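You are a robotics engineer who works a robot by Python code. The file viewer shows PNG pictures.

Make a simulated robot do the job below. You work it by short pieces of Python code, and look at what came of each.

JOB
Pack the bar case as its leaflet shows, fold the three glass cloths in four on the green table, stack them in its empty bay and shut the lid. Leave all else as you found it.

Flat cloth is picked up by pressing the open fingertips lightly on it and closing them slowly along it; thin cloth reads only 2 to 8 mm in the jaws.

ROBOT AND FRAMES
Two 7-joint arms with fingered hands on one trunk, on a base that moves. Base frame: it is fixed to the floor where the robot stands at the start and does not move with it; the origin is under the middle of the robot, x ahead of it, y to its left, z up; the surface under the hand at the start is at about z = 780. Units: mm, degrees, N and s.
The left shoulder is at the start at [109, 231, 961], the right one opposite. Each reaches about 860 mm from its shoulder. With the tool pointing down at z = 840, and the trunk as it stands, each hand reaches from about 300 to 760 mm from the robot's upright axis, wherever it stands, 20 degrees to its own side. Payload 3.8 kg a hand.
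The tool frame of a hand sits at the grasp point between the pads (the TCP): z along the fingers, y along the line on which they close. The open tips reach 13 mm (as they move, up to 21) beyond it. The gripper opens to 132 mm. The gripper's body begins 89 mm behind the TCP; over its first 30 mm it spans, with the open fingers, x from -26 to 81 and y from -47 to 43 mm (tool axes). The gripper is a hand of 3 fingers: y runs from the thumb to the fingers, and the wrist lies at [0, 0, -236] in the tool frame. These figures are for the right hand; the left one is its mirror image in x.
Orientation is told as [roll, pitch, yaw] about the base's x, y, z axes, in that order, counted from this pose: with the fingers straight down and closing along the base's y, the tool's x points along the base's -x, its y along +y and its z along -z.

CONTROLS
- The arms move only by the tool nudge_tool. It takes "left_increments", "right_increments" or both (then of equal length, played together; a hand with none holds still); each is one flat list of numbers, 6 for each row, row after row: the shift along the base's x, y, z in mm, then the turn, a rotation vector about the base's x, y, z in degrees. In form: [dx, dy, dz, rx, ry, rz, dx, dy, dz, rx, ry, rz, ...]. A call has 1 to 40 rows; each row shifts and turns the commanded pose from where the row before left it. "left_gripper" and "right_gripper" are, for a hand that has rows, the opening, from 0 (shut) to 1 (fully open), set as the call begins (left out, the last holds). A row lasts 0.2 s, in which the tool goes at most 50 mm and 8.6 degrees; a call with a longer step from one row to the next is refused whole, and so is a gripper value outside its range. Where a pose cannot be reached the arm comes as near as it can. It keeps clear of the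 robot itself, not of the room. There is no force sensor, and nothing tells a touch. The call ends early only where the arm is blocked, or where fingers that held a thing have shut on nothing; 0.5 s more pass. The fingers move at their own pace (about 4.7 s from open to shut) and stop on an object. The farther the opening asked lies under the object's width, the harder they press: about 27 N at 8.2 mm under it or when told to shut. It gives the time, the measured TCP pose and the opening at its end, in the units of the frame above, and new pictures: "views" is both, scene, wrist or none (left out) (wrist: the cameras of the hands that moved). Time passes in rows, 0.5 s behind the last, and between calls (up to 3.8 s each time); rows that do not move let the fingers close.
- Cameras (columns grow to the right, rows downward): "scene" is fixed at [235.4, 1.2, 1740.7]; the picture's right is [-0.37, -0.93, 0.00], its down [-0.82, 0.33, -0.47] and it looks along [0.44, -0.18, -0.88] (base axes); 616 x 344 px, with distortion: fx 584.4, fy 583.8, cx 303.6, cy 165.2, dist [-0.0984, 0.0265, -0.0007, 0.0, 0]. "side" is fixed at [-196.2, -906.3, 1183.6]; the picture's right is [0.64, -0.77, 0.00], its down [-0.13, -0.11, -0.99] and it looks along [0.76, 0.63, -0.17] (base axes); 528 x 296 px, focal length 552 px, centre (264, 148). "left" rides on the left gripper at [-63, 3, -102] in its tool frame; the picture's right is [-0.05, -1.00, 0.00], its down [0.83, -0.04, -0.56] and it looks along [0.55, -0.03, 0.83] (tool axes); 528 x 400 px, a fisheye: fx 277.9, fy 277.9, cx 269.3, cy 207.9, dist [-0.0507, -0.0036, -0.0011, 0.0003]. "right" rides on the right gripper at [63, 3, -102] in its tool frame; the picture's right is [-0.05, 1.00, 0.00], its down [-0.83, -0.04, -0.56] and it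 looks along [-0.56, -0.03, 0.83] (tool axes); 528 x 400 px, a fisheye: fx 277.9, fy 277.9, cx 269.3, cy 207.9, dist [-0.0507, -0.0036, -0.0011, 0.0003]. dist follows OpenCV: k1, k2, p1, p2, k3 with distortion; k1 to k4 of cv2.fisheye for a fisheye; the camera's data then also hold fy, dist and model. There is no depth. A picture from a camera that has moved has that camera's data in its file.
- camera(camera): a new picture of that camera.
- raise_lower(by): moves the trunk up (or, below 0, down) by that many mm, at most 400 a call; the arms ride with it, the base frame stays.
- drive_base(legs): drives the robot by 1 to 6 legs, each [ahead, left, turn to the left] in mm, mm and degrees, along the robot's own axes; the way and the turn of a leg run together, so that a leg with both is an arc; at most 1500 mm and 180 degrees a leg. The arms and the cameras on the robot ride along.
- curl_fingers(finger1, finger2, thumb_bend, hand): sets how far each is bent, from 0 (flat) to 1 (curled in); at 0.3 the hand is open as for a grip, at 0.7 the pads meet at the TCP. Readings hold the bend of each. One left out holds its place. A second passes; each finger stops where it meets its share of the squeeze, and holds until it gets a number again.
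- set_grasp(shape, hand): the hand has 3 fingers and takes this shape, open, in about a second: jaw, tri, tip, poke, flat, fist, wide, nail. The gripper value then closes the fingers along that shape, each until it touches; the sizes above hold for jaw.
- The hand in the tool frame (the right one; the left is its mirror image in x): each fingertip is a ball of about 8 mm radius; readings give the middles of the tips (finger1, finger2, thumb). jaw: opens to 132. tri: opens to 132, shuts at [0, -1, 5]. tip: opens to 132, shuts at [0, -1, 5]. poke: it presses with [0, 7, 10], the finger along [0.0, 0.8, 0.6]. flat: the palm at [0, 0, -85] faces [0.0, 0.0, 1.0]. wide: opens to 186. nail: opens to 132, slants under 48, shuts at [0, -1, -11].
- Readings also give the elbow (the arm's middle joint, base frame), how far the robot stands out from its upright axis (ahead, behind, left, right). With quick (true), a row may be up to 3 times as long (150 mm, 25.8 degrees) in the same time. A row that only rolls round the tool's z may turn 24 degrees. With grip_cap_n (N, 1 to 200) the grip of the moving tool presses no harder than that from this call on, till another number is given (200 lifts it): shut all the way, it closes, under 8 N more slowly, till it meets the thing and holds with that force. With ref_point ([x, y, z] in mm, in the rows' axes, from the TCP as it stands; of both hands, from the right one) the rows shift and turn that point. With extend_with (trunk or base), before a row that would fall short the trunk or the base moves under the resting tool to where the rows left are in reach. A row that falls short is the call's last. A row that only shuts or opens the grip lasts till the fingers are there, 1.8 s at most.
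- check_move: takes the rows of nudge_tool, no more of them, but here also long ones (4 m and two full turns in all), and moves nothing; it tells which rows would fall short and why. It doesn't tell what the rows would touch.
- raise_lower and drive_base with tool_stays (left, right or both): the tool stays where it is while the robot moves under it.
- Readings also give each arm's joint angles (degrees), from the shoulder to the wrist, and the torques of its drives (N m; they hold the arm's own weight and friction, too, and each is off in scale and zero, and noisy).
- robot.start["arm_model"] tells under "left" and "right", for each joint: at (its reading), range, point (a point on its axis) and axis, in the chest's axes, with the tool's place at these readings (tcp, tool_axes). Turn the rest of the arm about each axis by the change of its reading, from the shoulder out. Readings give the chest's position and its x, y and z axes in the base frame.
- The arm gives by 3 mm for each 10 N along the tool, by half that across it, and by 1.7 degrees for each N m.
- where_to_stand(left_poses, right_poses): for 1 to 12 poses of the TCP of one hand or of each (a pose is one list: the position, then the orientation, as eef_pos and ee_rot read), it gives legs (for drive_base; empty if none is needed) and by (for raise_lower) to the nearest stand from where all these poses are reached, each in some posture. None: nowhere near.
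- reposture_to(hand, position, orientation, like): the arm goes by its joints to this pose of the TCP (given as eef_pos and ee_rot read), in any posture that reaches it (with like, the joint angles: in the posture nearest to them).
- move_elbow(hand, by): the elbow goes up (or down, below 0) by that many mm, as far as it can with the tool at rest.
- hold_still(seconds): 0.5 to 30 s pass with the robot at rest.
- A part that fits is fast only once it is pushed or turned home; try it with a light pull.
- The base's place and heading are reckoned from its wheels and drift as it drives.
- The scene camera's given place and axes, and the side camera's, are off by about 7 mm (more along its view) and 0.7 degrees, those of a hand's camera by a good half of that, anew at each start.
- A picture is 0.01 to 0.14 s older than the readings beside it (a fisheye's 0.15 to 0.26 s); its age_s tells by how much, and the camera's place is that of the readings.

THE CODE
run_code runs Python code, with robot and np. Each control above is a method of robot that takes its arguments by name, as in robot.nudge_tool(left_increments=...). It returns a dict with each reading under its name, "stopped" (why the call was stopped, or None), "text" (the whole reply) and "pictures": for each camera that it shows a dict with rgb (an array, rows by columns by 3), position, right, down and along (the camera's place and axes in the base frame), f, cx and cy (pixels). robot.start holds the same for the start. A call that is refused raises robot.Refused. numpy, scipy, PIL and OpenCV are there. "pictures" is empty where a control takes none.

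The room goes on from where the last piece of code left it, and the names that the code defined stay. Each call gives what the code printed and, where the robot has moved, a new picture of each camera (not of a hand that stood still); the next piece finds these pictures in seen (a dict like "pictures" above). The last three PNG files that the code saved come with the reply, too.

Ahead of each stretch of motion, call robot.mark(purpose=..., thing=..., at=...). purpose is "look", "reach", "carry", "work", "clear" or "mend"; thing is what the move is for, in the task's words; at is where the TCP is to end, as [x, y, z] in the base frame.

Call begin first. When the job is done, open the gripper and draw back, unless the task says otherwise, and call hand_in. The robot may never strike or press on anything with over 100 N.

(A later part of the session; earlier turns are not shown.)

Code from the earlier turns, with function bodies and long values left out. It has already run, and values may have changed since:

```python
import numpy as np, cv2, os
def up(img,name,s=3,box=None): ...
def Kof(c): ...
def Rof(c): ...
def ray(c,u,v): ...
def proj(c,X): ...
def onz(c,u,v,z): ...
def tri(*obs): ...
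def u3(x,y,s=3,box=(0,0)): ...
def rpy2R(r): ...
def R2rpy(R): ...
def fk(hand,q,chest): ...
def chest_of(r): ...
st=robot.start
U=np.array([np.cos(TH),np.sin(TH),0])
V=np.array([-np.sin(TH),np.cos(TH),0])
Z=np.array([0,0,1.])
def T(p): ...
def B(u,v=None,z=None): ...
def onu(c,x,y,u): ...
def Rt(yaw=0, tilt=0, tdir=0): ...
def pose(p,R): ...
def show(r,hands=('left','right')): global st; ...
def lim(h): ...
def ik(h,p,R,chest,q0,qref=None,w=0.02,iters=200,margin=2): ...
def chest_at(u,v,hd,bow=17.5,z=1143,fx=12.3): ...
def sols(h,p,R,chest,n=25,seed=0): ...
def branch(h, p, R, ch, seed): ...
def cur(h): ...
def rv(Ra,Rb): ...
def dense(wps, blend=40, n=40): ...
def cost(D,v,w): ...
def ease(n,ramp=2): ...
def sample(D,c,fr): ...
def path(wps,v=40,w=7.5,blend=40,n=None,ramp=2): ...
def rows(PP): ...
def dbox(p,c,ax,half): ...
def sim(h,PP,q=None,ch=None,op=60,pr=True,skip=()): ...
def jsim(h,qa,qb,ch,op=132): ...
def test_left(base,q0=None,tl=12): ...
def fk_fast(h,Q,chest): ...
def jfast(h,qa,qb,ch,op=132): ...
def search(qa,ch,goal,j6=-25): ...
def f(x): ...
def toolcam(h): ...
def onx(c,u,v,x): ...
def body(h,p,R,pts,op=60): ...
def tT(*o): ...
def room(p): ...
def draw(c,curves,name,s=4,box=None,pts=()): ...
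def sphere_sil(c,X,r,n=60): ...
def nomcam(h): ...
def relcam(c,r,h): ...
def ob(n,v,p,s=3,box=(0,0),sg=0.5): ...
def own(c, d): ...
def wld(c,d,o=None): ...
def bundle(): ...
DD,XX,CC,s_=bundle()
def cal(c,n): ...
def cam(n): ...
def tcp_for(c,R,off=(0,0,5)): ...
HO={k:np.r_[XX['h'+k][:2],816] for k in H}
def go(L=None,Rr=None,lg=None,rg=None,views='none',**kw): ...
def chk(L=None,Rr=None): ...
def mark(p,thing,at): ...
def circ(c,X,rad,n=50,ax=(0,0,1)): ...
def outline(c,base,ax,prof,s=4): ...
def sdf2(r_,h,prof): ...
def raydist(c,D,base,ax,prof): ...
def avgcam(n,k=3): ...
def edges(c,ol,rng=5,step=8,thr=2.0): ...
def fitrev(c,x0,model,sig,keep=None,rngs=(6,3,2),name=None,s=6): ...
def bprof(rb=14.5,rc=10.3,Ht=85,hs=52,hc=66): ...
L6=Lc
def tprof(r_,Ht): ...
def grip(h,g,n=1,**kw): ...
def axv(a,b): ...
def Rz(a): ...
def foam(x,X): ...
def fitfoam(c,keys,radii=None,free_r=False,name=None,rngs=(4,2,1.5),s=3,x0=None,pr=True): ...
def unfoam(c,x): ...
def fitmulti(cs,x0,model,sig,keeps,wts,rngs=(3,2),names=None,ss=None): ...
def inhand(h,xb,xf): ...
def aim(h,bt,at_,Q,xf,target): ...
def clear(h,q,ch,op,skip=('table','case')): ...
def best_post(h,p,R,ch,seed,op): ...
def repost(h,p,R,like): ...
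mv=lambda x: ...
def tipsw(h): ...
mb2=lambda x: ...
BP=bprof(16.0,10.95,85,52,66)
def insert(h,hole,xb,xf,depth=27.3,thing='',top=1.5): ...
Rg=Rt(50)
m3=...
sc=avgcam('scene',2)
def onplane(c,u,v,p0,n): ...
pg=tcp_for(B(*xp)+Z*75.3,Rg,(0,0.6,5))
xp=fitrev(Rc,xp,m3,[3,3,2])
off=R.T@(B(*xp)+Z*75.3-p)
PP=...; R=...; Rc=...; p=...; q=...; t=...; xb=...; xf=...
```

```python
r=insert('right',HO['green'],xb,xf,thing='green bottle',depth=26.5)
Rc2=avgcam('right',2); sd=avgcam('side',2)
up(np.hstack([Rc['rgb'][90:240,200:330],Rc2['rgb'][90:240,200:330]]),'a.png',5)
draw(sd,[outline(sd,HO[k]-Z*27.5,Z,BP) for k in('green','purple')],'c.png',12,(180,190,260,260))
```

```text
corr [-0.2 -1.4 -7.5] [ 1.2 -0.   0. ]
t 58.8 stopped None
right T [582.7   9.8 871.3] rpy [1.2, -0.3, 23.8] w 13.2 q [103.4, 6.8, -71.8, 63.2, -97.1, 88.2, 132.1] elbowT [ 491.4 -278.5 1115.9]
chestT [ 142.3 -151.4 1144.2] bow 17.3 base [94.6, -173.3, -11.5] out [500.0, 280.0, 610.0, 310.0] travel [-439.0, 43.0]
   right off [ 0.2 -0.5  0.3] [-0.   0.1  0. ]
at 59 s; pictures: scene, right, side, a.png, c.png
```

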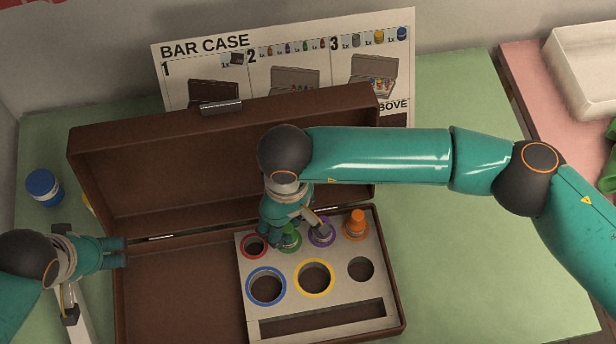

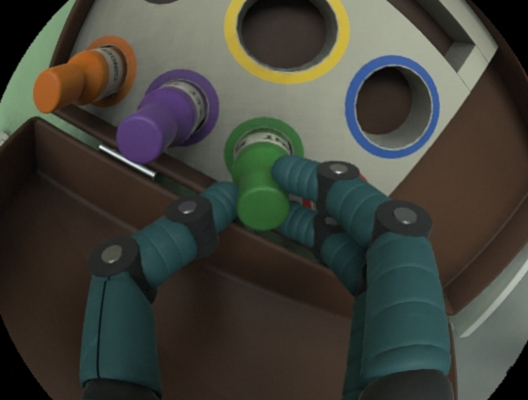

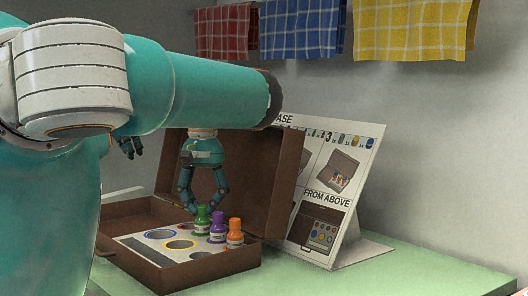

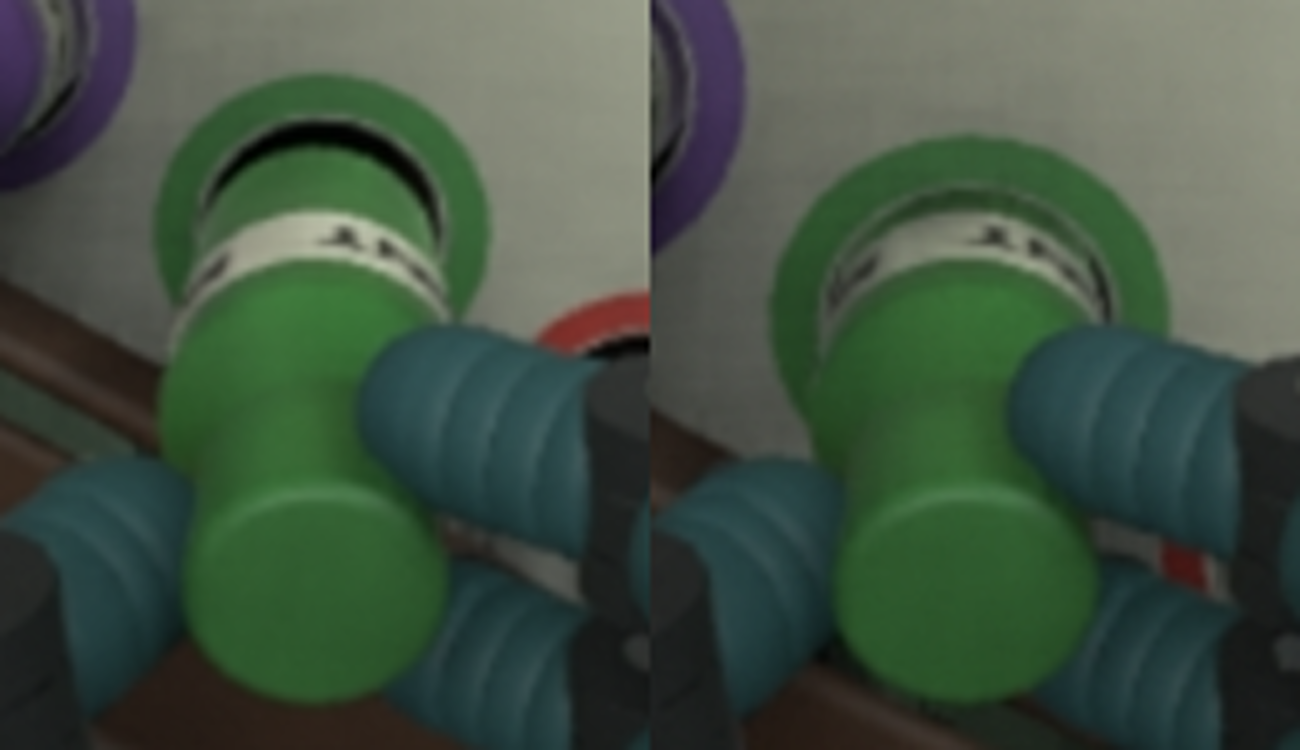

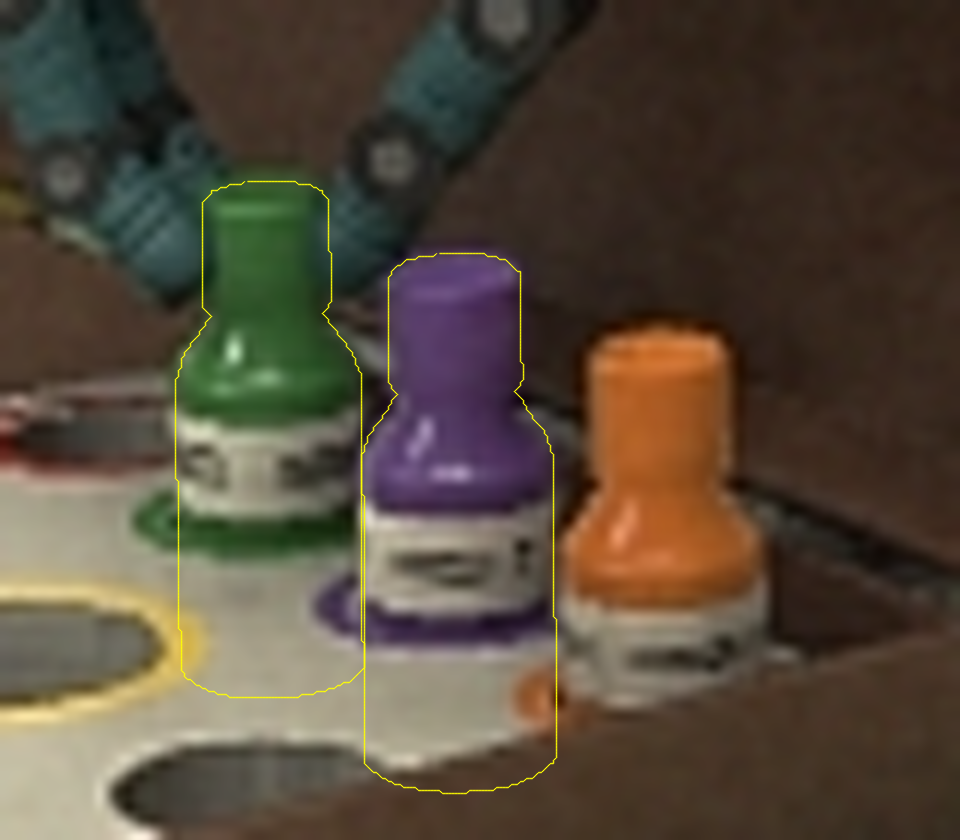

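```python
mark('clear','green bottle',B(500,-380,970))
r=grip('right',0.3)
p,R=cur('right')
PP=path([(p,R),(p+B(-5,0,55),R,30),(B(500,-380,970),Rt(30))])
q=sim('right',PP,op=40); t=chk(None,PP)
if 'every row is in reach' in t: r=go(None,PP)
for pt in[(345,100),(250,215),(130,380),(50,540),(0,655),(368,0)]: print(T(onplane(L6,*u3(*pt),B(0,304,0),V)))
Lw=avgcam('left',2); up(Lw['rgb'],'a.png',4,(200,0,460,400))
print([T(onplane(Lw,*pt,B(620,0,0),U)) for pt in[(294,127),(291,138)]],[T(onz(Lw,*pt,836)) for pt in[(294,127),(297,10)]],T(onz(Lw,292,398,1046)))
```

```text
t 60.0 stopped None
right T [582.7   9.7 871.7] rpy [1.2, -0.3, 23.8] w 39.3 q [103.5, 6.8, -71.8, 63.3, -97.0, 88.2, 132.1] elbowT [ 491.4 -278.5 1115.9]
chestT [ 142.2 -151.4 1144.2] bow 17.3 base [94.6, -173.3, -11.5] out [510.0, 280.0, 610.0, 310.0] travel [-439.0, 43.0]
  tips [[11.4, 27.8, 5.2], [-11.5, 26.3, 5.1], [-0.4, -29.2, 4.3]]
right 14 rows err 0.0 q [ 85.  80. -54. 130. -80.  94. 131.] elb [ 375. -650. 1181.] margin [64. 30. 76. 14. 68. 18. 27.] dq 10 {'case': (37, 'fing', 1), 'lid': (24, 'fing', 1)}
every row is in reach
right fingertips at the last pose, as now bent (base frame): [[394.0, -449.0, 964.0], [417.0, -442.0, 964.0], [423.0, -499.0, 966.0]]
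t 63.2 stopped None
right T [ 499.  -379.2  969.7] rpy [-0.2, -0.2, 18.5] w 39.9 q [85.2, 80.1, -53.4, 130.1, -80.7, 93.9, 131.3] elbowT [ 375.3 -650.3 1180.8]
chestT [ 142.1 -151.5 1144.2] bow 17.3 base [94.6, -173.3, -11.5] out [460.0, 280.0, 610.0, 560.0] travel [-439.0, 43.0]
   right off [-1.   0.8 -0.3] [-0.1 -0.3 -0. ]
[670.3 304.  827.4]
[681.6 304.  860.6]
[689.3 304.  900. ]
[696.4 304.  927.3]
[698.5 304.  946.3]
[644.1 304.  835. ]
[array([620. , 307.3, 822.8]), array([620. , 304. , 838.2])] [array([609.3, 306.5, 836. ]), array([504.8, 307.5, 836. ])] [ 698.3  304.5 1046. ]
at 63 s; pictures: scene, right, side, a.png
```

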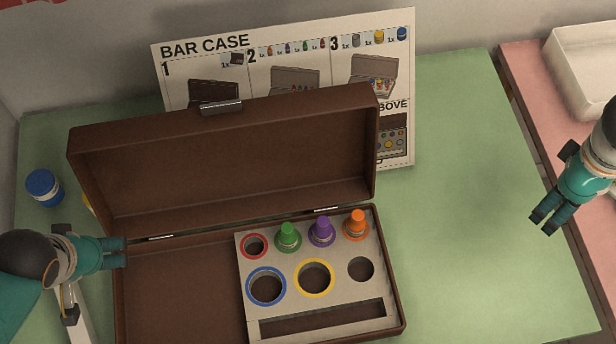

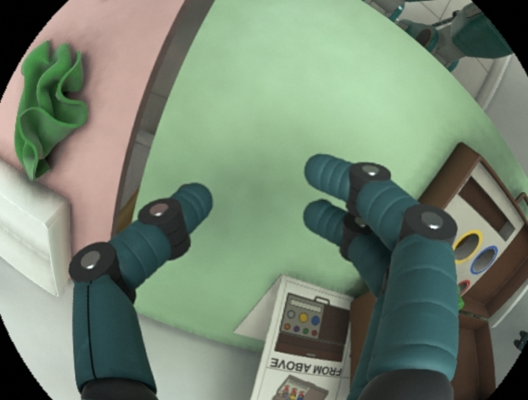

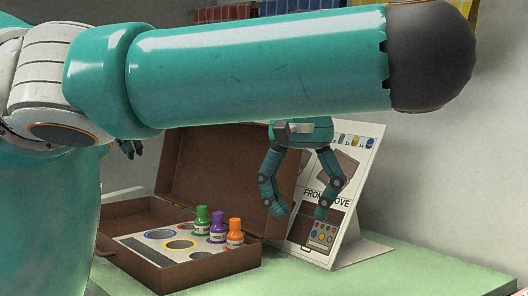

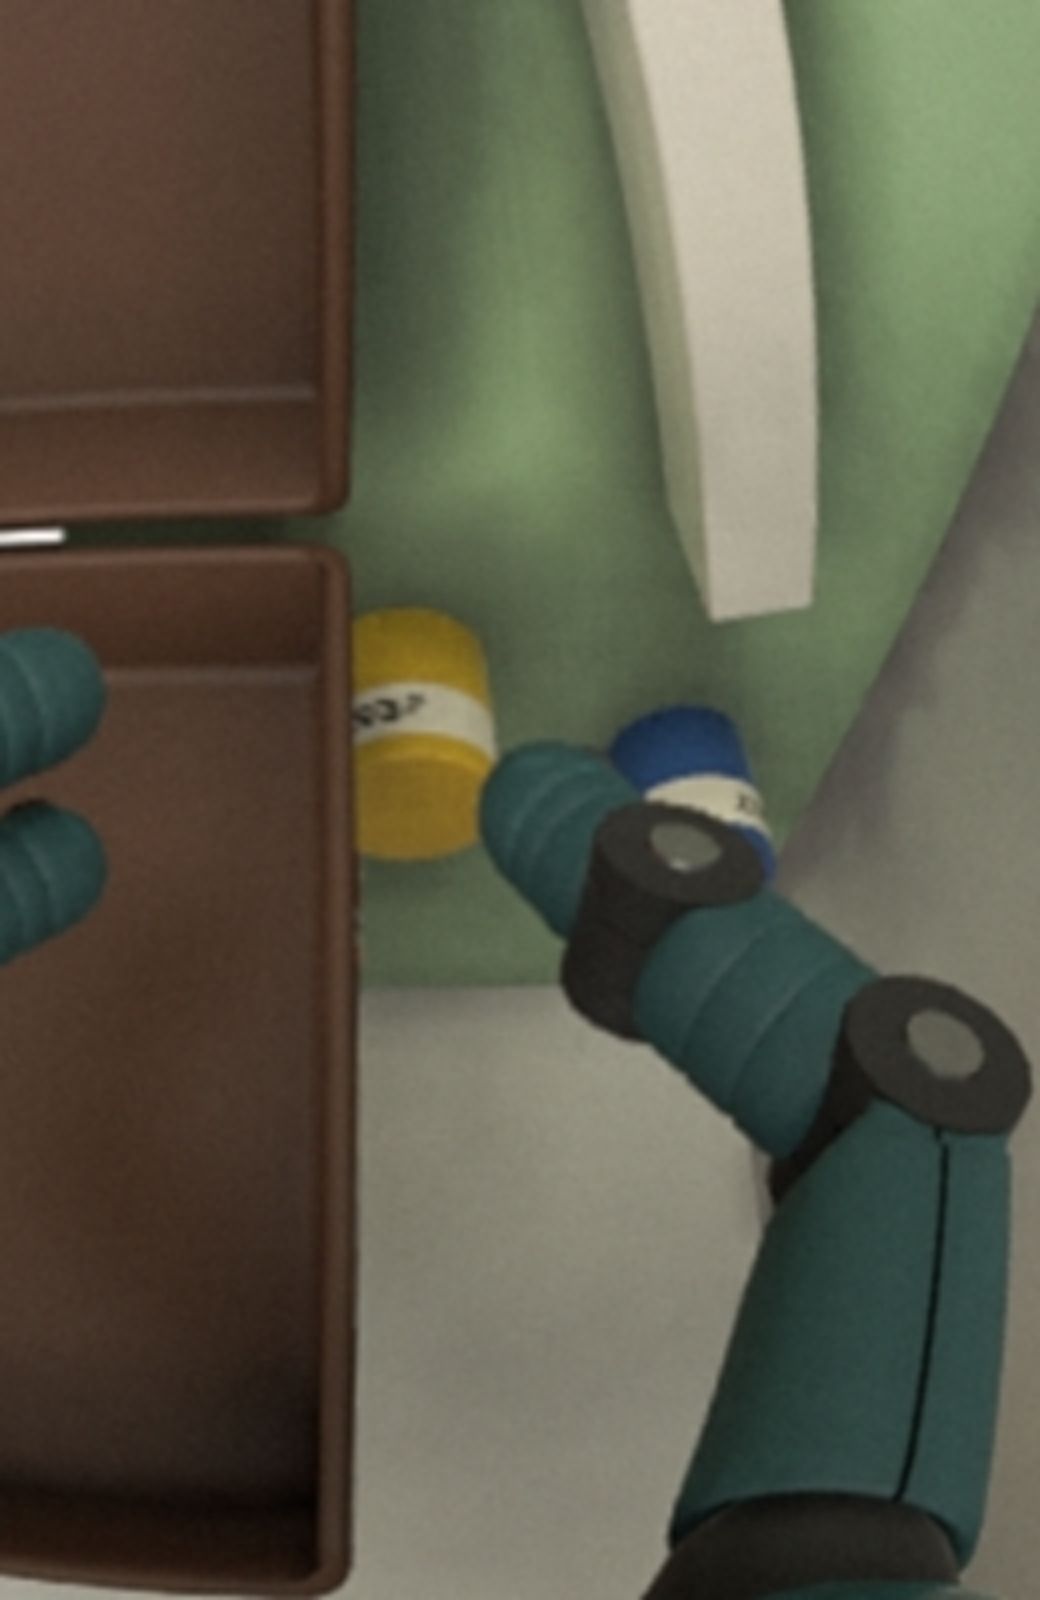

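```python
HU,HZ,LA=620,836,np.radians(13.9)
ITEMS={'yellow':(716,322.4,26,839),'blue':(759,424.5,26,839),'jigger':(390.7,367.6,21,849),'bo':(580,-106,16,874),'bp':(580,-47.5,16,874),'bg':(580,10,16,874),'bar':None}
def dcyl(p,u,v,r_,top): 
    a=np.hypot(p[:,0]-u,p[:,1]-v)-r_; b=p[:,2]-top; return np.hypot(np.maximum(a,0),np.maximum(b,0))+np.minimum(np.maximum(a,b),0)
RAIL=[-410,445]
def room(p):
    I=np.eye(3); d={}
    d['lwall']=500-p[:,1]; d['bwall']=950-p[:,0]; d['table']=dbox(p,np.array([642,9,766]),I,np.array([304,484,15.7]))
    d['case']=dbox(p,np.array([504,79,808]),I,np.array([110,227,27]))
    e1=np.array([np.sin(LA),0,np.cos(LA)]); e2=np.array([np.cos(LA),0,-np.sin(LA)])
    d['lid']=dbox(p,np.array([HU,79,HZ])+e1*108+e2*26.5,np.array([e1,[0,1,0],e2]).T,np.array([108,227,26.5]))
    d['clasp']=dbox(p,np.array([712,79,1050]),I,np.array([12,32,16]))
    a=np.radians(30); f1=np.array([np.sin(a),0,np.cos(a)]); f2=np.array([np.cos(a),0,-np.sin(a)])
    d['leaf']=dbox(p,np.array([769,-37,917]),np.array([f1,[0,1,0],f2]).T,np.array([151,210,3]))
    d['rail']=dbox(p,np.array([855,(RAIL[0]+RAIL[1])/2,1238]),I,np.array([17,(RAIL[1]-RAIL[0])/2,70]))
    for k,v in ITEMS.items():
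        if v: d[k]=dcyl(p,*v)
        else:
            a=np.radians(16.2); d[k]=dbox(p,np.array([546.8,380.4,807]),np.array([[np.cos(a),np.sin(a),0],[-np.sin(a),np.cos(a),0],[0,0,1]]).T,np.array([98,14,25]))
    return d
HELD={'left':[],'right':[]}
def body(h,p,R,pts,op=60):
    sx=1 if h=='right' else -1; S_=[]
    for a,b,r,nm in((pts[1],pts[3],52,'upper'),(pts[3],pts[5],44,'fore')):
        for t in np.linspace(0,1,6): S_.append((a+(b-a)*t,r,nm))
    for l,r,nm in [((0,0,-236),40,'wrist'),((0,0,-195),35,'wrist'),((0,0,-160),35,'wrist'),((0,18,-110),27,'palm'),((0,-20,-110),27,'palm'),((0,0,-135),32,'palm'),((-37*sx,0,-115),10,'block'),((-37*sx,0,-140),10,'block'),((66*sx,3,-106),17,'cam')]+[((x,s*y,z),r,'fing') for s,xs in((1,(-12,12)),(-1,(0,))) for x in xs for y,z,r in((op/2+8,5,8),(30+op*0.26,-22,11),(51,-54,13))]+[(l,r,'held') for l,r in HELD[h]]:
        S_.append((p+R@np.array(l,float),r,nm))
    return S_
def drive_sim(h,q,b0,b1,stay=True):
    p,R,_,_=fk(h,q,chest_at(*b0)); m=1e9
    for s in np.linspace(0,1,15):
        ch=chest_at(*(np.array(b0)*(1-s)+np.array(b1)*s))
        if stay: q,e,pts=ik(h,p,R,ch,q,margin=0.5)
        c=clear(h,q,ch,44); m=min(m,min(v[0] for v in c.values()))
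    print('drive',q.round(0),T(fk(h,q,ch)[2][3]).round(0),'clear',m); return q
def elbow_sim(h,q,ch,dz):
    p,R,pts,_=fk(h,q,ch); o=branch(h,p,R,ch,q); z0=pts[3][2]
    o=[a for a in o if np.sign(a[1][2]-z0)==np.sign(dz)]; b=min(o,key=lambda a:abs(a[1][2]-z0-dz)+0.2*np.linalg.norm(a[0]-q)); print('elbow',b[0].round(0),b[1].round(0)); return b[0]
b0=(130,-151.5,0); b1=(175,-80,0); ch1=chest_at(*b1); SK=('table','case')
Rr_=Rt(128,30,-52); pr=tcp_for(B(819,295.5,857),Rr_,(0,1,5))
p=cur('left'); PP=path([p,(B(620,385,945),Rt(175,28,-5),50),(B(700,395,935),Rt(165,32,-15))]); q=sim('left',PP,op=43,skip=SK); p=PP[-1]
q=drive_sim('left',q,b0,b1)
def seq(q,p,ch,L):
    for name,wp,op in L:
        print(name,end=': '); PP=path([p]+wp); q=sim('left',PP,q,ch,op=op,skip=SK); p=PP[-1]
    return q,p
Rh=Rz(40)@Rr_
q,p=seq(q,p,ch1,[('red',[(B(790,365,915),Rt(140,30,-40),40),(pr+B(-5,6,40),Rr_)],43),('down',[(pr,Rr_)],43),
 ('out',[(pr+B(0,8,72),Rr_,30),(B(770,385,935),Rt(150,30,-30),50),(B(590,385,940),Rt(165,30,-15),70),(B(550,100,935),Rh,40),(B(578,68,903),Rh)],14),('in',[(B(578,68,868),Rh)],14),
 ('jig',[(B(570,75,925),Rh,30),(B(480,330,910),Rt(215),60),(B(391,368,885),Rt(225)),(B(391,368,843),Rt(225))],60),
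 ('jighole',[(B(391,368,920),Rt(225),30),(B(490,250,920),Rt(215),80),(B(508,-98,920),Rt(200)),(B(508,-98,850),Rt(200))],40)])
```

```text
left 7 rows err 0.0 q [  61.   94.  -52.   76.  110.  -51. -111.] elb [ 285.  393. 1175.] margin [109.  31.  92.  26.  54.  64.  61.] dq 10 {'lwall': (29, 'fore', 7), 'lid': (29, 'fing', 6)}
drive [ 58. 103. -54. 100. 102. -42. -91.] [ 297.  468. 1209.] clear -20
red: left 7 rows err 0.0 q [  75.   70.  -52.   61.  107.  -68. -140.] elb [ 442.  401. 1116.] margin [95. 45. 94. 46. 56. 47. 32.] dq 11 {'lwall': (-20, 'upper', 1), 'lid': (23, 'fing', 3)}
down: left 2 rows err 0.0 q [  73.   67.  -53.   58.  107.  -65. -142.] elb [ 448.  392. 1096.] margin [96. 79. 94. 56. 57. 48. 30.] dq 2 {'lid': (36, 'palm', 1), 'yellow': (42, 'fing', 2)}
out: left 19 rows err 38.6 q [  47.   40.  -26.  144.   39. -114.  -36.] elb [407. 326. 930.] margin [89. 23. 91.  0. 53.  0. 30.] dq 43 {'lwall': (-29, 'upper', 14), 'lid': (21, 'fing', 4), 'jigger': (32, 'upper', 19), 'bg': (28, 'fing', 19)}
in: left 1 rows err 0.0 q [  42.   41.  -30.  142.   33. -108.  -37.] elb [383. 336. 918.] margin [108.  64. 117.   2. 131.   7. 135.] dq 0 {'lid': (32, 'fing', 1), 'jigger': (18, 'upper', 1), 'bg': (11, 'fing', 1)}
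jig: left 14 rows err 19.2 q [ -14.   55.   36.  137.   70. -110.  -26.] elb [114. 435. 988.] margin [ 52.  64. 107.   0.  83.   0. 135.] dq 12 {'lwall': (-16, 'upper', 10), 'lid': (34, 'fing', 1), 'jigger': (9, 'fing', 13), 'bg': (1, 'fing', 1), 'bar': (19, 'fing', 14)}
jighole: left 18 rows err 0.0 q [  78.   25.  -60.  115.   69. -107.   28.] elb [ 521.  190. 1008.] margin [ 52.  48.  87.   4.  73.   0. 139.] dq 16 {'lwall': (-31, 'upper', 5), 'jigger': (-1, 'fing', 1), 'bo': (27, 'fing', 18), 'bar': (28, 'fing', 1)}
at 63 s; pictures: none, as the robot has not moved
```

```python
def plan_left(b1):
    print('BASE',b1); ch1=chest_at(*b1); IT=dict(ITEMS)
    p=cur('left'); PP=path([p,(B(620,385,945),Rt(175,28,-5),50),(B(690,395,935),Rt(165,32,-15))]); q=sim('left',PP,op=43,skip=SK); p=PP[-1]
    q=drive_sim('left',q,b0,b1)
    Rh=Rz(-15)@Rr_
    q,p=seq(q,p,ch1,[('red',[(B(790,365,915),Rt(140,30,-40),40),(pr+B(-5,6,40),Rr_)],43),('down',[(pr,Rr_)],43),
     ('out',[(pr+B(0,8,72),Rr_,30),(B(770,385,935),Rt(145,30,-35),50),(B(590,375,940),Rt(145,30,-35),70),(B(565,100,935),Rh,40),(B(578,68,903),Rh)],14),('in',[(B(578,68,868),Rh)],14),
     ('jig',[(B(575,75,925),Rh,30),(B(520,290,910),Rt(200),80),(B(391,368,885),Rt(235)),(B(391,368,843),Rt(235))],60)])
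    ITEMS['jigger']=(508,-98,0.1,780)
    q,p=seq(q,p,ch1,[('jighole',[(B(391,368,920),Rt(235),30),(B(540,280,920),Rt(215),100),(B(530,-40,920),Rt(200),40),(B(508,-98,895),Rt(200)),(B(508,-98,850),Rt(200))],40)])
    ITEMS['jigger']=(508,-98,21,856)
    Ry=Rt(88,18,-92)
    q,p=seq(q,p,ch1,[('yellow',[(B(508,-98,910),Rt(200),30),(B(560,60,920),Rt(180)),(B(580,380,920),Rt(130,15,-50),70),(B(712,372,895),Ry,30),(B(716,328,870),Ry),(B(716,325,833),Ry)],64)])
    ITEMS['yellow']=(508,-20,.1,780)
    Ry2=Rz(0)@Ry
    q,p=seq(q,p,ch1,[('yhole',[(B(716,345,845),Ry,15),(B(700,385,915),Ry,40),(B(560,370,915),Rz(25)@Ry,70),(B(530,20,905),Ry2,40),(B(508,-20,875),Ry2),(B(508,-20,840),Ry2)],50)])
    Rb=Rt(205,12,25)
    q,p=seq(q,p,ch1,[('blue',[(B(508,-20,905),Ry2,30),(B(570,370,910),Rt(170,12,-10),70),(B(755,420,890),Rb,30),(B(759,424,833),Rb)],66)])
    ITEMS['blue']=(508,60,.1,780); Rb2=Rz(-100)@Rb
    q,p=seq(q,p,ch1,[('bhole',[(B(755,420,915),Rb,30),(B(570,380,915),Rz(-30)@Rb,70),(B(508,60,910),Rb2,40),(B(508,60,840),Rb2)],50)])
    Rw=Rt(196,15,16); Rw2=Rz(74)@Rw
    q,p=seq(q,p,ch1,[('bar',[(B(508,60,905),Rb2,30),(B(547,380,890),Rw,40),(B(547,380,825),Rw)],50),('slot',[(B(547,380,905),Rw,30),(B(570,200,930),Rz(30)@Rw,80),(B(540,-20,930),Rw2,50),(B(440,-20,890),Rw2,30),(B(440,-20,831),Rw2)],28)])
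    ITEMS.update(IT)
plan_left((200,-155,0))
```

```text
BASE (200, -155, 0)
left 7 rows err 0.0 q [  60.   96.  -52.   79.  111.  -49. -110.] elb [ 275.  395. 1182.] margin [110.  31.  92.  26.  53.  66.  62.] dq 10 {'lwall': (29, 'fore', 7), 'lid': (30, 'fing', 6)}
drive [  51.  111.  -55.   93.  124.  -38. -115.] [ 294.  392. 1235.] clear 28
red: left 7 rows err 0.0 q [  73.   75.  -52.   54.  114.  -71. -152.] elb [ 447.  343. 1123.] margin [97. 38. 93. 52. 40. 44. 20.] dq 11 {'lwall': (19, 'fore', 3), 'lid': (22, 'fing', 3)}
down: left 2 rows err 0.0 q [  70.   71.  -53.   51.  114.  -68. -154.] elb [ 454.  335. 1103.] margin [99. 74. 94. 49. 50. 45. 18.] dq 2 {'lid': (36, 'palm', 1), 'yellow': (42, 'fing', 2)}
out: left 18 rows err 0.0 q [  43.   94.  -32.  133.   95.  -52. -106.] elb [ 335.  397. 1157.] margin [96. 20. 85. 11. 13. 42. 15.] dq 13 {'lwall': (6, 'fore', 6), 'lid': (20, 'fing', 18), 'bg': (32, 'fing', 18)}
in: left 1 rows err 0.0 q [  40.   90.  -35.  132.   89.  -50. -106.] elb [ 338.  397. 1134.] margin [106.  57. 112.  12.  75.  65.  66.] dq 0 {'lid': (11, 'fing', 1), 'bg': (18, 'fing', 1)}
jig: left 21 rows err 0.0 q [ 25. 136. -68. 128. 115. -24. -38.] elb [ 258.  334. 1345.] margin [91.  6. 78.  8. 43. 64. 65.] dq 7 {'lid': (8, 'fing', 1), 'jigger': (9, 'fing', 21), 'bg': (23, 'fing', 1), 'bar': (15, 'fing', 21)}
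jighole: left 19 rows err 124.1 q [-66. 146.  78. 135.  88. -56.  20.] elb [ 462.  279. 1236.] margin [  0.   0.  59.   9.  37.  44. 124.] dq 25 {'bo': (27, 'fing', 19), 'bp': (34, 'fing', 15), 'bg': (35, 'fing', 13), 'bar': (26, 'fing', 1)}
yellow: left 23 rows err 119.3 q [ -66.  134.   53.   80.  127.  -52. -172.] elb [ 410.  332. 1232.] margin [ 0.  0. 59.  9. 31. 43.  0.] dq 17 {'lwall': (16, 'cam', 19), 'lid': (-3, 'fore', 23), 'yellow': (6, 'fing', 23), 'jigger': (11, 'fing', 1), 'bo': (29, 'fing', 1), 'bp': (31, 'fing', 5), 'bg': (32, 'fing', 6)}
yhole: left 19 rows err 128.5 q [ -66.  144.   65.  132.   87.  -39. -102.] elb [ 451.  294. 1232.] margin [ 0.  3. 77. 11. 37. 47.  0.] dq 10 {'lwall': (6, 'wrist', 4), 'lid': (5, 'fore', 1), 'blue': (44, 'fing', 2), 'bp': (17, 'fing', 19), 'bg': (7, 'fing', 19), 'bar': (42, 'fing', 2)}
blue: left 21 rows err 26.4 q [-66. 146.  30.  56. 150. -41. -83.] elb [ 455.  294. 1219.] margin [ 0.  0. 78.  9. 14. 56. 66.] dq 24 {'lwall': (22, 'fing', 21), 'lid': (22, 'fing', 15), 'blue': (6, 'fing', 20), 'bp': (14, 'fing', 1), 'bg': (8, 'fing', 1)}
bhole: left 19 rows err 18.1 q [-36. 146.  28. 137.  87. -25. -87.] elb [ 427.  274. 1310.] margin [  0.   0. 111.   5.  14.  38.  72.] dq 18 {'lwall': (22, 'fing', 1), 'lid': (27, 'fing', 6)}
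bar: left 17 rows err 0.0 q [-17.  79.  23. 113.  71. -70. -58.] elb [ 195.  407. 1096.] margin [ 33.   3. 111.   4.  61.  37.  74.] dq 13 {'lwall': (37, 'upper', 9), 'bar': (11, 'fing', 17)}
slot: left 18 rows err 115.0 q [-66. 146.  73. 144.  84. -69.  98.] elb [ 462.  280. 1234.] margin [ 0.  0. 57.  0. 65. 29. 72.] dq 26 {'lwall': (37, 'upper', 4), 'lid': (39, 'fing', 9), 'jigger': (29, 'fing', 18), 'bp': (43, 'fing', 13), 'bg': (40, 'fing', 12), 'bar': (0, 'fing', 1)}
at 63 s; pictures: none, as the robot has not moved
```

```python
def plan_left(b1,dz=-300):
    print('BASE',b1); ch1=chest_at(*b1); IT=dict(ITEMS)
    q=elbow_sim('left',np.array(st['left_joint angles']),chest_of(st),dz)
    p=cur('left'); PP=path([p,(B(620,385,945),Rt(175,28,-5),50),(B(690,395,935),Rt(165,32,-15))]); q=sim('left',PP,q,op=43,skip=SK); p=PP[-1]
    q=drive_sim('left',q,b0,b1)
    Rh=Rz(-15)@Rr_
    q,p=seq(q,p,ch1,[('red',[(B(790,365,915),Rt(140,30,-40),40),(pr+B(-5,6,40),Rr_)],43),('down',[(pr,Rr_)],43),
     ('out',[(pr+B(0,8,72),Rr_,30),(B(770,380,935),Rt(145,30,-35),50),(B(590,370,940),Rt(145,30,-35),70),(B(565,100,935),Rh,40),(B(578,68,903),Rh)],14),('in',[(B(578,68,868),Rh)],14),
     ('jig',[(B(570,75,925),Rh,30),(B(520,290,910),Rt(200),80),(B(391,368,885),Rt(235)),(B(391,368,843),Rt(235))],60)])
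    ITEMS['jigger']=(508,-98,0.1,780)
    q,p=seq(q,p,ch1,[('jighole',[(B(391,368,920),Rt(235),30),(B(540,280,920),Rt(215),100),(B(530,-40,920),Rt(200),40),(B(508,-98,895),Rt(200)),(B(508,-98,850),Rt(200))],40)])
    ITEMS['jigger']=(508,-98,21,856)
    Ry=Rt(88,18,-92)
    q,p=seq(q,p,ch1,[('yellow',[(B(508,-98,910),Rt(200),30),(B(560,60,920),Rt(180)),(B(580,380,920),Rt(130,15,-50),70),(B(712,372,895),Ry,30),(B(716,328,870),Ry),(B(716,325,833),Ry)],64)])
    ITEMS['yellow']=(508,-20,.1,780)
    Ry2=Rz(0)@Ry
    q,p=seq(q,p,ch1,[('yhole',[(B(716,345,845),Ry,15),(B(700,365,915),Ry,40),(B(560,360,915),Rz(0)@Ry,70),(B(530,20,905),Ry2,40),(B(508,-20,875),Ry2),(B(508,-20,840),Ry2)],50)])
    Rb=Rt(205,12,25)
    q,p=seq(q,p,ch1,[('blue',[(B(508,-20,905),Ry2,30),(B(570,370,910),Rt(170,12,-10),70),(B(755,420,890),Rb,30),(B(759,424,833),Rb)],66)])
    ITEMS['blue']=(508,60,.1,780); Rb2=Rz(-100)@Rb
    q,p=seq(q,p,ch1,[('bhole',[(B(755,420,915),Rb,30),(B(570,380,915),Rz(-30)@Rb,70),(B(508,60,910),Rb2,40),(B(508,60,840),Rb2)],50)])
    Rw=Rt(196,15,16); Rw2=Rz(74)@Rw
    q,p=seq(q,p,ch1,[('bar',[(B(508,60,905),Rb2,30),(B(547,380,890),Rw,40),(B(547,380,825),Rw)],50),('slot',[(B(547,380,905),Rw,30),(B(570,200,930),Rz(30)@Rw,80),(B(540,-20,930),Rw2,50),(B(440,-20,890),Rw2,30),(B(440,-20,831),Rw2)],28)])
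    ITEMS.update(IT)
plan_left((195,-155,0)); plan_left((195,-155,0),-220)
```

```text
BASE (195, -155, 0)
elbow [ 152.  118. -142.  119.   86.  -60.  -66.] [ 194.  400. 1218.]
left 7 rows err 0.0 q [ 126.   95. -138.   79.  139.  -35. -126.] elb [ 302.  369. 1256.] margin [18. 30.  0. 27. 25. 57. 46.] dq 18 {'lwall': (29, 'fore', 7), 'lid': (30, 'fing', 6)}
drive [ 137.  109. -142.   92.  121.  -38. -116.] [ 296.  389. 1239.] clear 28
red: left 7 rows err 0.0 q [ 107.   74. -124.   52.  163.  -57. -170.] elb [ 472.  313. 1206.] margin [35. 40.  5. 50.  1. 58.  2.] dq 15 {'lwall': (19, 'fore', 3), 'lid': (22, 'fing', 3)}
down: left 2 rows err 0.0 q [  99.   71. -118.   49.  162.  -55. -172.] elb [ 481.  309. 1178.] margin [66. 74. 25. 47.  0. 59.  0.] dq 4 {'lid': (36, 'palm', 1), 'yellow': (42, 'fing', 2)}
out: left 18 rows err 0.0 q [ 124.   98. -126.  133.  101.  -32. -111.] elb [ 357.  370. 1254.] margin [42. 20. 16. 10.  3. 56.  1.] dq 10 {'lwall': (11, 'fore', 6), 'lid': (20, 'fing', 18), 'bg': (32, 'fing', 18)}
in: left 1 rows err 0.0 q [ 120.   94. -129.  132.   95.  -25. -108.] elb [ 378.  364. 1248.] margin [50. 53. 18. 12. 69. 90. 64.] dq 0 {'lid': (11, 'fing', 1), 'bg': (18, 'fing', 1)}
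jig: left 21 rows err 0.0 q [ 121.  144. -130.  127.   82.  -71.  -29.] elb [ 110.  369. 1182.] margin [40.  2. 17.  7. 63. 37. 60.] dq 7 {'lid': (9, 'fing', 1), 'jigger': (9, 'fing', 21), 'bg': (24, 'fing', 1), 'bar': (15, 'fing', 21)}
jighole: left 19 rows err 0.0 q [ 123.   43. -110.  129.   88.  -56.   38.] elb [ 554.  144. 1255.] margin [ 42.   0.  20.   7.  65.  32. 134.] dq 8 {'bo': (27, 'fing', 19), 'bp': (34, 'fing', 15), 'bg': (35, 'fing', 13), 'bar': (26, 'fing', 1)}
yellow: left 23 rows err 74.3 q [  50.   74.  -28.   71.   93.  -87. -172.] elb [ 391.  366. 1075.] margin [42. 30. 23. 10. 34. 19.  0.] dq 81 {'lwall': (14, 'fore', 18), 'lid': (0, 'fing', 23), 'yellow': (6, 'fing', 23), 'jigger': (11, 'fing', 1), 'bo': (29, 'fing', 1), 'bp': (31, 'fing', 5), 'bg': (32, 'fing', 6)}
yhole: left 18 rows err 76.2 q [  40.   48.  -25.  137.   70. -101. -111.] elb [388. 294. 938.] margin [ 82.  68. 119.   6.  69.   5.   0.] dq 17 {'lwall': (23, 'wrist', 4), 'lid': (12, 'fing', 1), 'bp': (17, 'fing', 18), 'bg': (7, 'fing', 18), 'bar': (43, 'fing', 1)}
blue: left 21 rows err 0.0 q [ 53.  59.  -4.  57.  49. -90. -76.] elb [ 428.  326. 1024.] margin [ 75.  71. 118.   4.  80.   8.  63.] dq 11 {'lwall': (22, 'fing', 21), 'lid': (22, 'fing', 15), 'blue': (6, 'fing', 20), 'bp': (14, 'fing', 1), 'bg': (8, 'fing', 1)}
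bhole: left 19 rows err 0.0 q [  30.   58.  -15.  140.   70. -101. -102.] elb [342. 341. 965.] margin [ 75.  78. 117.   2.  80.   8.  70.] dq 12 {'lwall': (22, 'fing', 1), 'lid': (27, 'fing', 6)}
bar: left 17 rows err 0.0 q [  1.  55.  29. 114.  56. -96. -70.] elb [202. 361. 965.] margin [ 67.  78. 112.   2.  82.   8.  71.] dq 7 {'bar': (11, 'fing', 17)}
slot: left 18 rows err 0.0 q [  77.   42.  -73.  141.   74. -111.  114.] elb [ 528.  203. 1031.] margin [67. 65. 74.  1. 75.  0. 55.] dq 18 {'lid': (39, 'fing', 9), 'jigger': (29, 'fing', 18), 'bp': (43, 'fing', 13), 'bg': (40, 'fing', 12), 'bar': (0, 'fing', 1)}
BASE (195, -155, 0)
elbow [ 152.  118. -142.  119.   86.  -60.  -66.] [ 194.  400. 1218.]
left 7 rows err 0.0 q [ 126.   95. -138.   79.  139.  -35. -126.] elb [ 302.  369. 1256.] margin [18. 30.  0. 27. 25. 57. 46.] dq 18 {'lwall': (29, 'fore', 7), 'lid': (30, 'fing', 6)}
drive [ 137.  109. -142.   92.  121.  -38. -116.] [ 296.  389. 1239.] clear 28
red: left 7 rows err 0.0 q [ 107.   74. -124.   52.  163.  -57. -170.] elb [ 472.  313. 1206.] margin [35. 40.  5. 50.  1. 58.  2.] dq 15 {'lwall': (19, 'fore', 3), 'lid': (22, 'fing', 3)}
down: left 2 rows err 0.0 q [  99.   71. -118.   49.  162.  -55. -172.] elb [ 481.  309. 1178.] margin [66. 74. 25. 47.  0. 59.  0.] dq 4 {'lid': (36, 'palm', 1), 'yellow': (42, 'fing', 2)}
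out: left 18 rows err 0.0 q [ 124.   98. -126.  133.  101.  -32. -111.] elb [ 357.  370. 1254.] margin [42. 20. 16. 10.  3. 56.  1.] dq 10 {'lwall': (11, 'fore', 6), 'lid': (20, 'fing', 18), 'bg': (32, 'fing', 18)}
in: left 1 rows err 0.0 q [ 120.   94. -129.  132.   95.  -25. -108.] elb [ 378.  364. 1248.] margin [50. 53. 18. 12. 69. 90. 64.] dq 0 {'lid': (11, 'fing', 1), 'bg': (18, 'fing', 1)}
jig: left 21 rows err 0.0 q [ 121.  144. -130.  127.   82.  -71.  -29.] elb [ 110.  369. 1182.] margin [40.  2. 17.  7. 63. 37. 60.] dq 7 {'lid': (9, 'fing', 1), 'jigger': (9, 'fing', 21), 'bg': (24, 'fing', 1), 'bar': (15, 'fing', 21)}
jighole: left 19 rows err 0.0 q [ 123.   43. -110.  129.   88.  -56.   38.] elb [ 554.  144. 1255.] margin [ 42.   0.  20.   7.  65.  32. 134.] dq 8 {'bo': (27, 'fing', 19), 'bp': (34, 'fing', 15), 'bg': (35, 'fing', 13), 'bar': (26, 'fing', 1)}
yellow: left 23 rows err 74.3 q [  50.   74.  -28.   71.   93.  -87. -172.] elb [ 391.  366. 1075.] margin [42. 30. 23. 10. 34. 19.  0.] dq 81 {'lwall': (14, 'fore', 18), 'lid': (0, 'fing', 23), 'yellow': (6, 'fing', 23), 'jigger': (11, 'fing', 1), 'bo': (29, 'fing', 1), 'bp': (31, 'fing', 5), 'bg': (32, 'fing', 6)}
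yhole: left 18 rows err 76.2 q [  40.   48.  -25.  137.   70. -101. -111.] elb [388. 294. 938.] margin [ 82.  68. 119.   6.  69.   5.   0.] dq 17 {'lwall': (23, 'wrist', 4), 'lid': (12, 'fing', 1), 'bp': (17, 'fing', 18), 'bg': (7, 'fing', 18), 'bar': (43, 'fing', 1)}
blue: left 21 rows err 0.0 q [ 53.  59.  -4.  57.  49. -90. -76.] elb [ 428.  326. 1024.] margin [ 75.  71. 118.   4.  80.   8.  63.] dq 11 {'lwall': (22, 'fing', 21), 'lid': (22, 'fing', 15), 'blue': (6, 'fing', 20), 'bp': (14, 'fing', 1), 'bg': (8, 'fing', 1)}
bhole: left 19 rows err 0.0 q [  30.   58.  -15.  140.   70. -101. -102.] elb [342. 341. 965.] margin [ 75.  78. 117.   2.  80.   8.  70.] dq 12 {'lwall': (22, 'fing', 1), 'lid': (27, 'fing', 6)}
bar: left 17 rows err 0.0 q [  1.  55.  29. 114.  56. -96. -70.] elb [202. 361. 965.] margin [ 67.  78. 112.   2.  82.   8.  71.] dq 7 {'bar': (11, 'fing', 17)}
slot: left 18 rows err 0.0 q [  77.   42.  -73.  141.   74. -111.  114.] elb [ 528.  203. 1031.] margin [67. 65. 74.  1. 75.  0. 55.] dq 18 {'lid': (39, 'fing', 9), 'jigger': (29, 'fing', 18), 'bp': (43, 'fing', 13), 'bg': (40, 'fing', 12), 'bar': (0, 'fing', 1)}
at 63 s; pictures: none, as the robot has not moved
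```

```python
def elbow_sim(h,q,ch,dz,pr=True):
    q=np.array(q,float); p,R,pts,_=fk(h,q,ch); z0=pts[3][2]; lo,hi=lim(h); m=1e9
    for k in range(300):
        pp,RR,pts,ax=fk(h,q,ch); J=np.r_[np.cross(ax,pp-pts).T,ax.T*300]; n=np.linalg.svd(J)[2][-1]
        g=np.cross(ax[:3],pts[3]-pts[:3])[:,2]@n[:3]
        if abs(g)<3 or (pts[3][2]-z0-dz)*np.sign(dz)>=0: break
        q2=q+n*2*np.sign(g*dz)
        if (q2<lo+3).any() or (q2>hi-3).any(): break
        q,e,pts=ik(h,p,R,ch,q2,iters=5)
        if k%4==0: m=min(m,min(v[0] for kk,v in clear(h,q,ch,44,()).items() if v[1] in('upper','fore')) if any(v[1] in('upper','fore') for v in clear(h,q,ch,44,()).values()) else 999)
    if pr: print('elbow',q.round(0),T(pts[3]).round(0),'clear',m)
    return q
plan_left((195,-155,0),-280)
```

```text
BASE (195, -155, 0)
elbow [ 153.  118. -143.  119.   86.  -60.  -66.] [ 194.  400. 1217.] clear 48
left 7 rows err 0.0 q [ 126.   95. -138.   79.  139.  -35. -126.] elb [ 302.  369. 1256.] margin [17. 29.  0. 27. 25. 56. 46.] dq 18 {'lwall': (29, 'fore', 7), 'lid': (30, 'fing', 6)}
drive [ 137.  109. -142.   92.  121.  -38. -116.] [ 296.  389. 1239.] clear 28
red: left 7 rows err 0.0 q [ 107.   74. -124.   52.  163.  -57. -170.] elb [ 472.  313. 1206.] margin [35. 40.  5. 50.  1. 58.  2.] dq 15 {'lwall': (19, 'fore', 3), 'lid': (22, 'fing', 3)}
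down: left 2 rows err 0.0 q [  99.   71. -118.   49.  162.  -55. -172.] elb [ 481.  309. 1178.] margin [66. 74. 25. 47.  0. 59.  0.] dq 4 {'lid': (36, 'palm', 1), 'yellow': (42, 'fing', 2)}
out: left 18 rows err 0.0 q [ 124.   98. -126.  133.  101.  -32. -111.] elb [ 357.  370. 1254.] margin [42. 20. 16. 10.  3. 56.  1.] dq 10 {'lwall': (11, 'fore', 6), 'lid': (20, 'fing', 18), 'bg': (32, 'fing', 18)}
in: left 1 rows err 0.0 q [ 120.   94. -129.  132.   95.  -25. -108.] elb [ 378.  364. 1248.] margin [50. 53. 18. 12. 69. 90. 64.] dq 0 {'lid': (11, 'fing', 1), 'bg': (18, 'fing', 1)}
jig: left 21 rows err 0.0 q [ 121.  144. -130.  127.   82.  -71.  -29.] elb [ 110.  369. 1182.] margin [40.  2. 17.  7. 63. 37. 60.] dq 7 {'lid': (9, 'fing', 1), 'jigger': (9, 'fing', 21), 'bg': (24, 'fing', 1), 'bar': (15, 'fing', 21)}
jighole: left 19 rows err 0.0 q [ 123.   43. -110.  129.   88.  -56.   38.] elb [ 554.  144. 1255.] margin [ 42.   0.  20.   7.  65.  32. 134.] dq 8 {'bo': (27, 'fing', 19), 'bp': (34, 'fing', 15), 'bg': (35, 'fing', 13), 'bar': (26, 'fing', 1)}
yellow: left 23 rows err 74.3 q [  50.   74.  -28.   71.   93.  -87. -172.] elb [ 391.  366. 1075.] margin [42. 30. 23. 10. 34. 19.  0.] dq 81 {'lwall': (14, 'fore', 18), 'lid': (0, 'fing', 23), 'yellow': (6, 'fing', 23), 'jigger': (11, 'fing', 1), 'bo': (29, 'fing', 1), 'bp': (31, 'fing', 5), 'bg': (32, 'fing', 6)}
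yhole: left 18 rows err 76.2 q [  40.   48.  -25.  137.   70. -101. -111.] elb [388. 294. 938.] margin [ 82.  68. 119.   6.  69.   5.   0.] dq 17 {'lwall': (23, 'wrist', 4), 'lid': (12, 'fing', 1), 'bp': (17, 'fing', 18), 'bg': (7, 'fing', 18), 'bar': (43, 'fing', 1)}
blue: left 21 rows err 0.0 q [ 53.  59.  -4.  57.  49. -90. -76.] elb [ 428.  326. 1024.] margin [ 75.  71. 118.   4.  80.   8.  63.] dq 11 {'lwall': (22, 'fing', 21), 'lid': (22, 'fing', 15), 'blue': (6, 'fing', 20), 'bp': (14, 'fing', 1), 'bg': (8, 'fing', 1)}
bhole: left 19 rows err 0.0 q [  30.   58.  -15.  140.   70. -101. -102.] elb [342. 341. 965.] margin [ 75.  78. 117.   2.  80.   8.  70.] dq 12 {'lwall': (22, 'fing', 1), 'lid': (27, 'fing', 6)}
bar: left 17 rows err 0.0 q [  1.  55.  29. 114.  56. -96. -70.] elb [202. 361. 965.] margin [ 67.  78. 112.   2.  82.   8.  71.] dq 7 {'bar': (11, 'fing', 17)}
slot: left 18 rows err 0.0 q [  77.   42.  -73.  141.   74. -111.  114.] elb [ 528.  203. 1031.] margin [67. 65. 74.  1. 75.  0. 55.] dq 18 {'lid': (39, 'fing', 9), 'jigger': (29, 'fing', 18), 'bp': (43, 'fing', 13), 'bg': (40, 'fing', 12), 'bar': (0, 'fing', 1)}
at 63 s; pictures: none, as the robot has not moved
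```

```python
def plan_left(b1,dz=-300):
    print('BASE',b1); ch1=chest_at(*b1); IT=dict(ITEMS)
    p=cur('left'); PP=path([p,(B(620,385,940),Rt(178,24,-2),50),(B(700,395,930),Rt(172,26,-8))]); q=sim('left',PP,op=43,skip=SK); p=PP[-1]
    q=elbow_sim('left',q,chest_of(st),dz)
    q=drive_sim('left',q,b0,b1)
    Rh=Rz(-15)@Rr_
    q,p=seq(q,p,ch1,[('red',[(B(795,360,915),Rt(140,30,-40),40),(pr+B(-5,6,40),Rr_)],43),('down',[(pr,Rr_)],43),
     ('out',[(pr+B(0,8,72),Rr_,30),(B(770,370,935),Rt(145,30,-35),50),(B(590,370,940),Rt(150,30,-30),70),(B(565,100,935),Rh,40),(B(578,68,903),Rh)],14),('in',[(B(578,68,868),Rh)],14),
     ('jig',[(B(570,75,925),Rh,30),(B(520,290,910),Rt(200),80),(B(391,368,885),Rt(235)),(B(391,368,843),Rt(235))],60)])
    ITEMS['jigger']=(508,-98,0.1,780)
    q,p=seq(q,p,ch1,[('jighole',[(B(391,368,920),Rt(235),30),(B(540,280,920),Rt(215),100),(B(530,-40,920),Rt(200),40),(B(508,-98,895),Rt(200)),(B(508,-98,850),Rt(200))],40)])
    ITEMS['jigger']=(508,-98,21,856)
    Ry=Rt(88,18,-92)
    q,p=seq(q,p,ch1,[('yellow',[(B(508,-98,910),Rt(200),30),(B(560,60,920),Rt(180)),(B(580,380,920),Rt(130,15,-50),70),(B(712,372,895),Ry,30),(B(716,328,870),Ry),(B(716,325,833),Ry)],64)])
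    ITEMS['yellow']=(508,-20,.1,780)
    Ry2=Rz(0)@Ry
    q,p=seq(q,p,ch1,[('yhole',[(B(716,345,845),Ry,15),(B(700,365,915),Ry,40),(B(560,360,915),Rz(0)@Ry,70),(B(530,20,905),Ry2,40),(B(508,-20,875),Ry2),(B(508,-20,840),Ry2)],50)])
    ITEMS.update(IT)
plan_left((195,-155,0),-200)
```

```text
BASE (195, -155, 0)
left 7 rows err 0.0 q [ 64.  91. -51.  76. 100. -59. -98.] elb [ 300.  388. 1168.] margin [106.  32.  94.  26.  62.  56.  74.] dq 10 {'lwall': (38, 'fing', 7), 'lid': (23, 'fing', 5)}
elbow [  58.   38.   40.   75.   20. -109. -125.] [399. 260. 977.] clear 90
drive [  45.   41.   40.   90.   33. -114. -119.] [410. 284. 945.] clear 24
red: left 8 rows err 0.0 q [  65.   44.   25.   51.   43. -104. -159.] elb [ 488.  263. 1019.] margin [105.  65. 107.  49. 121.   1.  13.] dq 8 {'lwall': (26, 'fore', 5), 'lid': (12, 'fore', 8)}
down: left 2 rows err 0.0 q [  63.   42.   25.   48.   42.  -99. -161.] elb [ 486.  256. 1006.] margin [106.  65. 122.  46. 121.  13.  11.] dq 2 {'lid': (-2, 'fore', 2), 'yellow': (42, 'fing', 2)}
out: left 18 rows err 0.0 q [  30.   39.   11.  131.   73. -111. -112.] elb [344. 280. 899.] margin [ 86.  62. 102.  12.  83.   0.  11.] dq 10 {'lwall': (21, 'fore', 6), 'lid': (0, 'fore', 1), 'jigger': (39, 'upper', 16), 'bg': (32, 'fing', 18)}
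in: left 1 rows err 0.0 q [  25.   38.    9.  130.   68. -107. -117.] elb [320. 275. 887.] margin [ 91.  61. 138.  14.  96.   8.  55.] dq 0 {'lid': (11, 'fing', 1), 'bg': (18, 'fing', 1)}
jig: left 21 rows err 0.0 q [ -19.   51.   46.  126.   69. -110.  -33.] elb [107. 350. 988.] margin [47. 61. 97.  9. 85.  0. 56.] dq 8 {'lid': (9, 'fing', 1), 'jigger': (9, 'fing', 21), 'bg': (24, 'fing', 1), 'bar': (15, 'fing', 21)}
jighole: left 19 rows err 0.0 q [  70.   36.  -55.  129.   69. -110.   27.] elb [516. 186. 993.] margin [ 46.  58.  92.   8.  75.   0. 140.] dq 12 {'lwall': (41, 'upper', 7), 'bo': (27, 'fing', 19), 'bp': (34, 'fing', 15), 'bg': (35, 'fing', 13), 'bar': (26, 'fing', 1)}
yellow: left 23 rows err 79.0 q [  50.   75.  -29.   71.   93.  -86. -172.] elb [ 391.  367. 1076.] margin [64. 50. 94. 11. 63.  0.  0.] dq 18 {'lwall': (14, 'fore', 18), 'lid': (0, 'fing', 23), 'yellow': (6, 'fing', 23), 'jigger': (11, 'fing', 1), 'bo': (29, 'fing', 1), 'bp': (31, 'fing', 5), 'bg': (32, 'fing', 6)}
yhole: left 18 rows err 74.6 q [  39.   48.  -25.  137.   70. -101. -111.] elb [387. 294. 937.] margin [ 82.  67. 118.   6.  68.   1.   0.] dq 28 {'lwall': (23, 'wrist', 4), 'lid': (12, 'fing', 1), 'bp': (17, 'fing', 18), 'bg': (7, 'fing', 18), 'bar': (43, 'fing', 1)}
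at 63 s; pictures: none, as the robot has not moved
```

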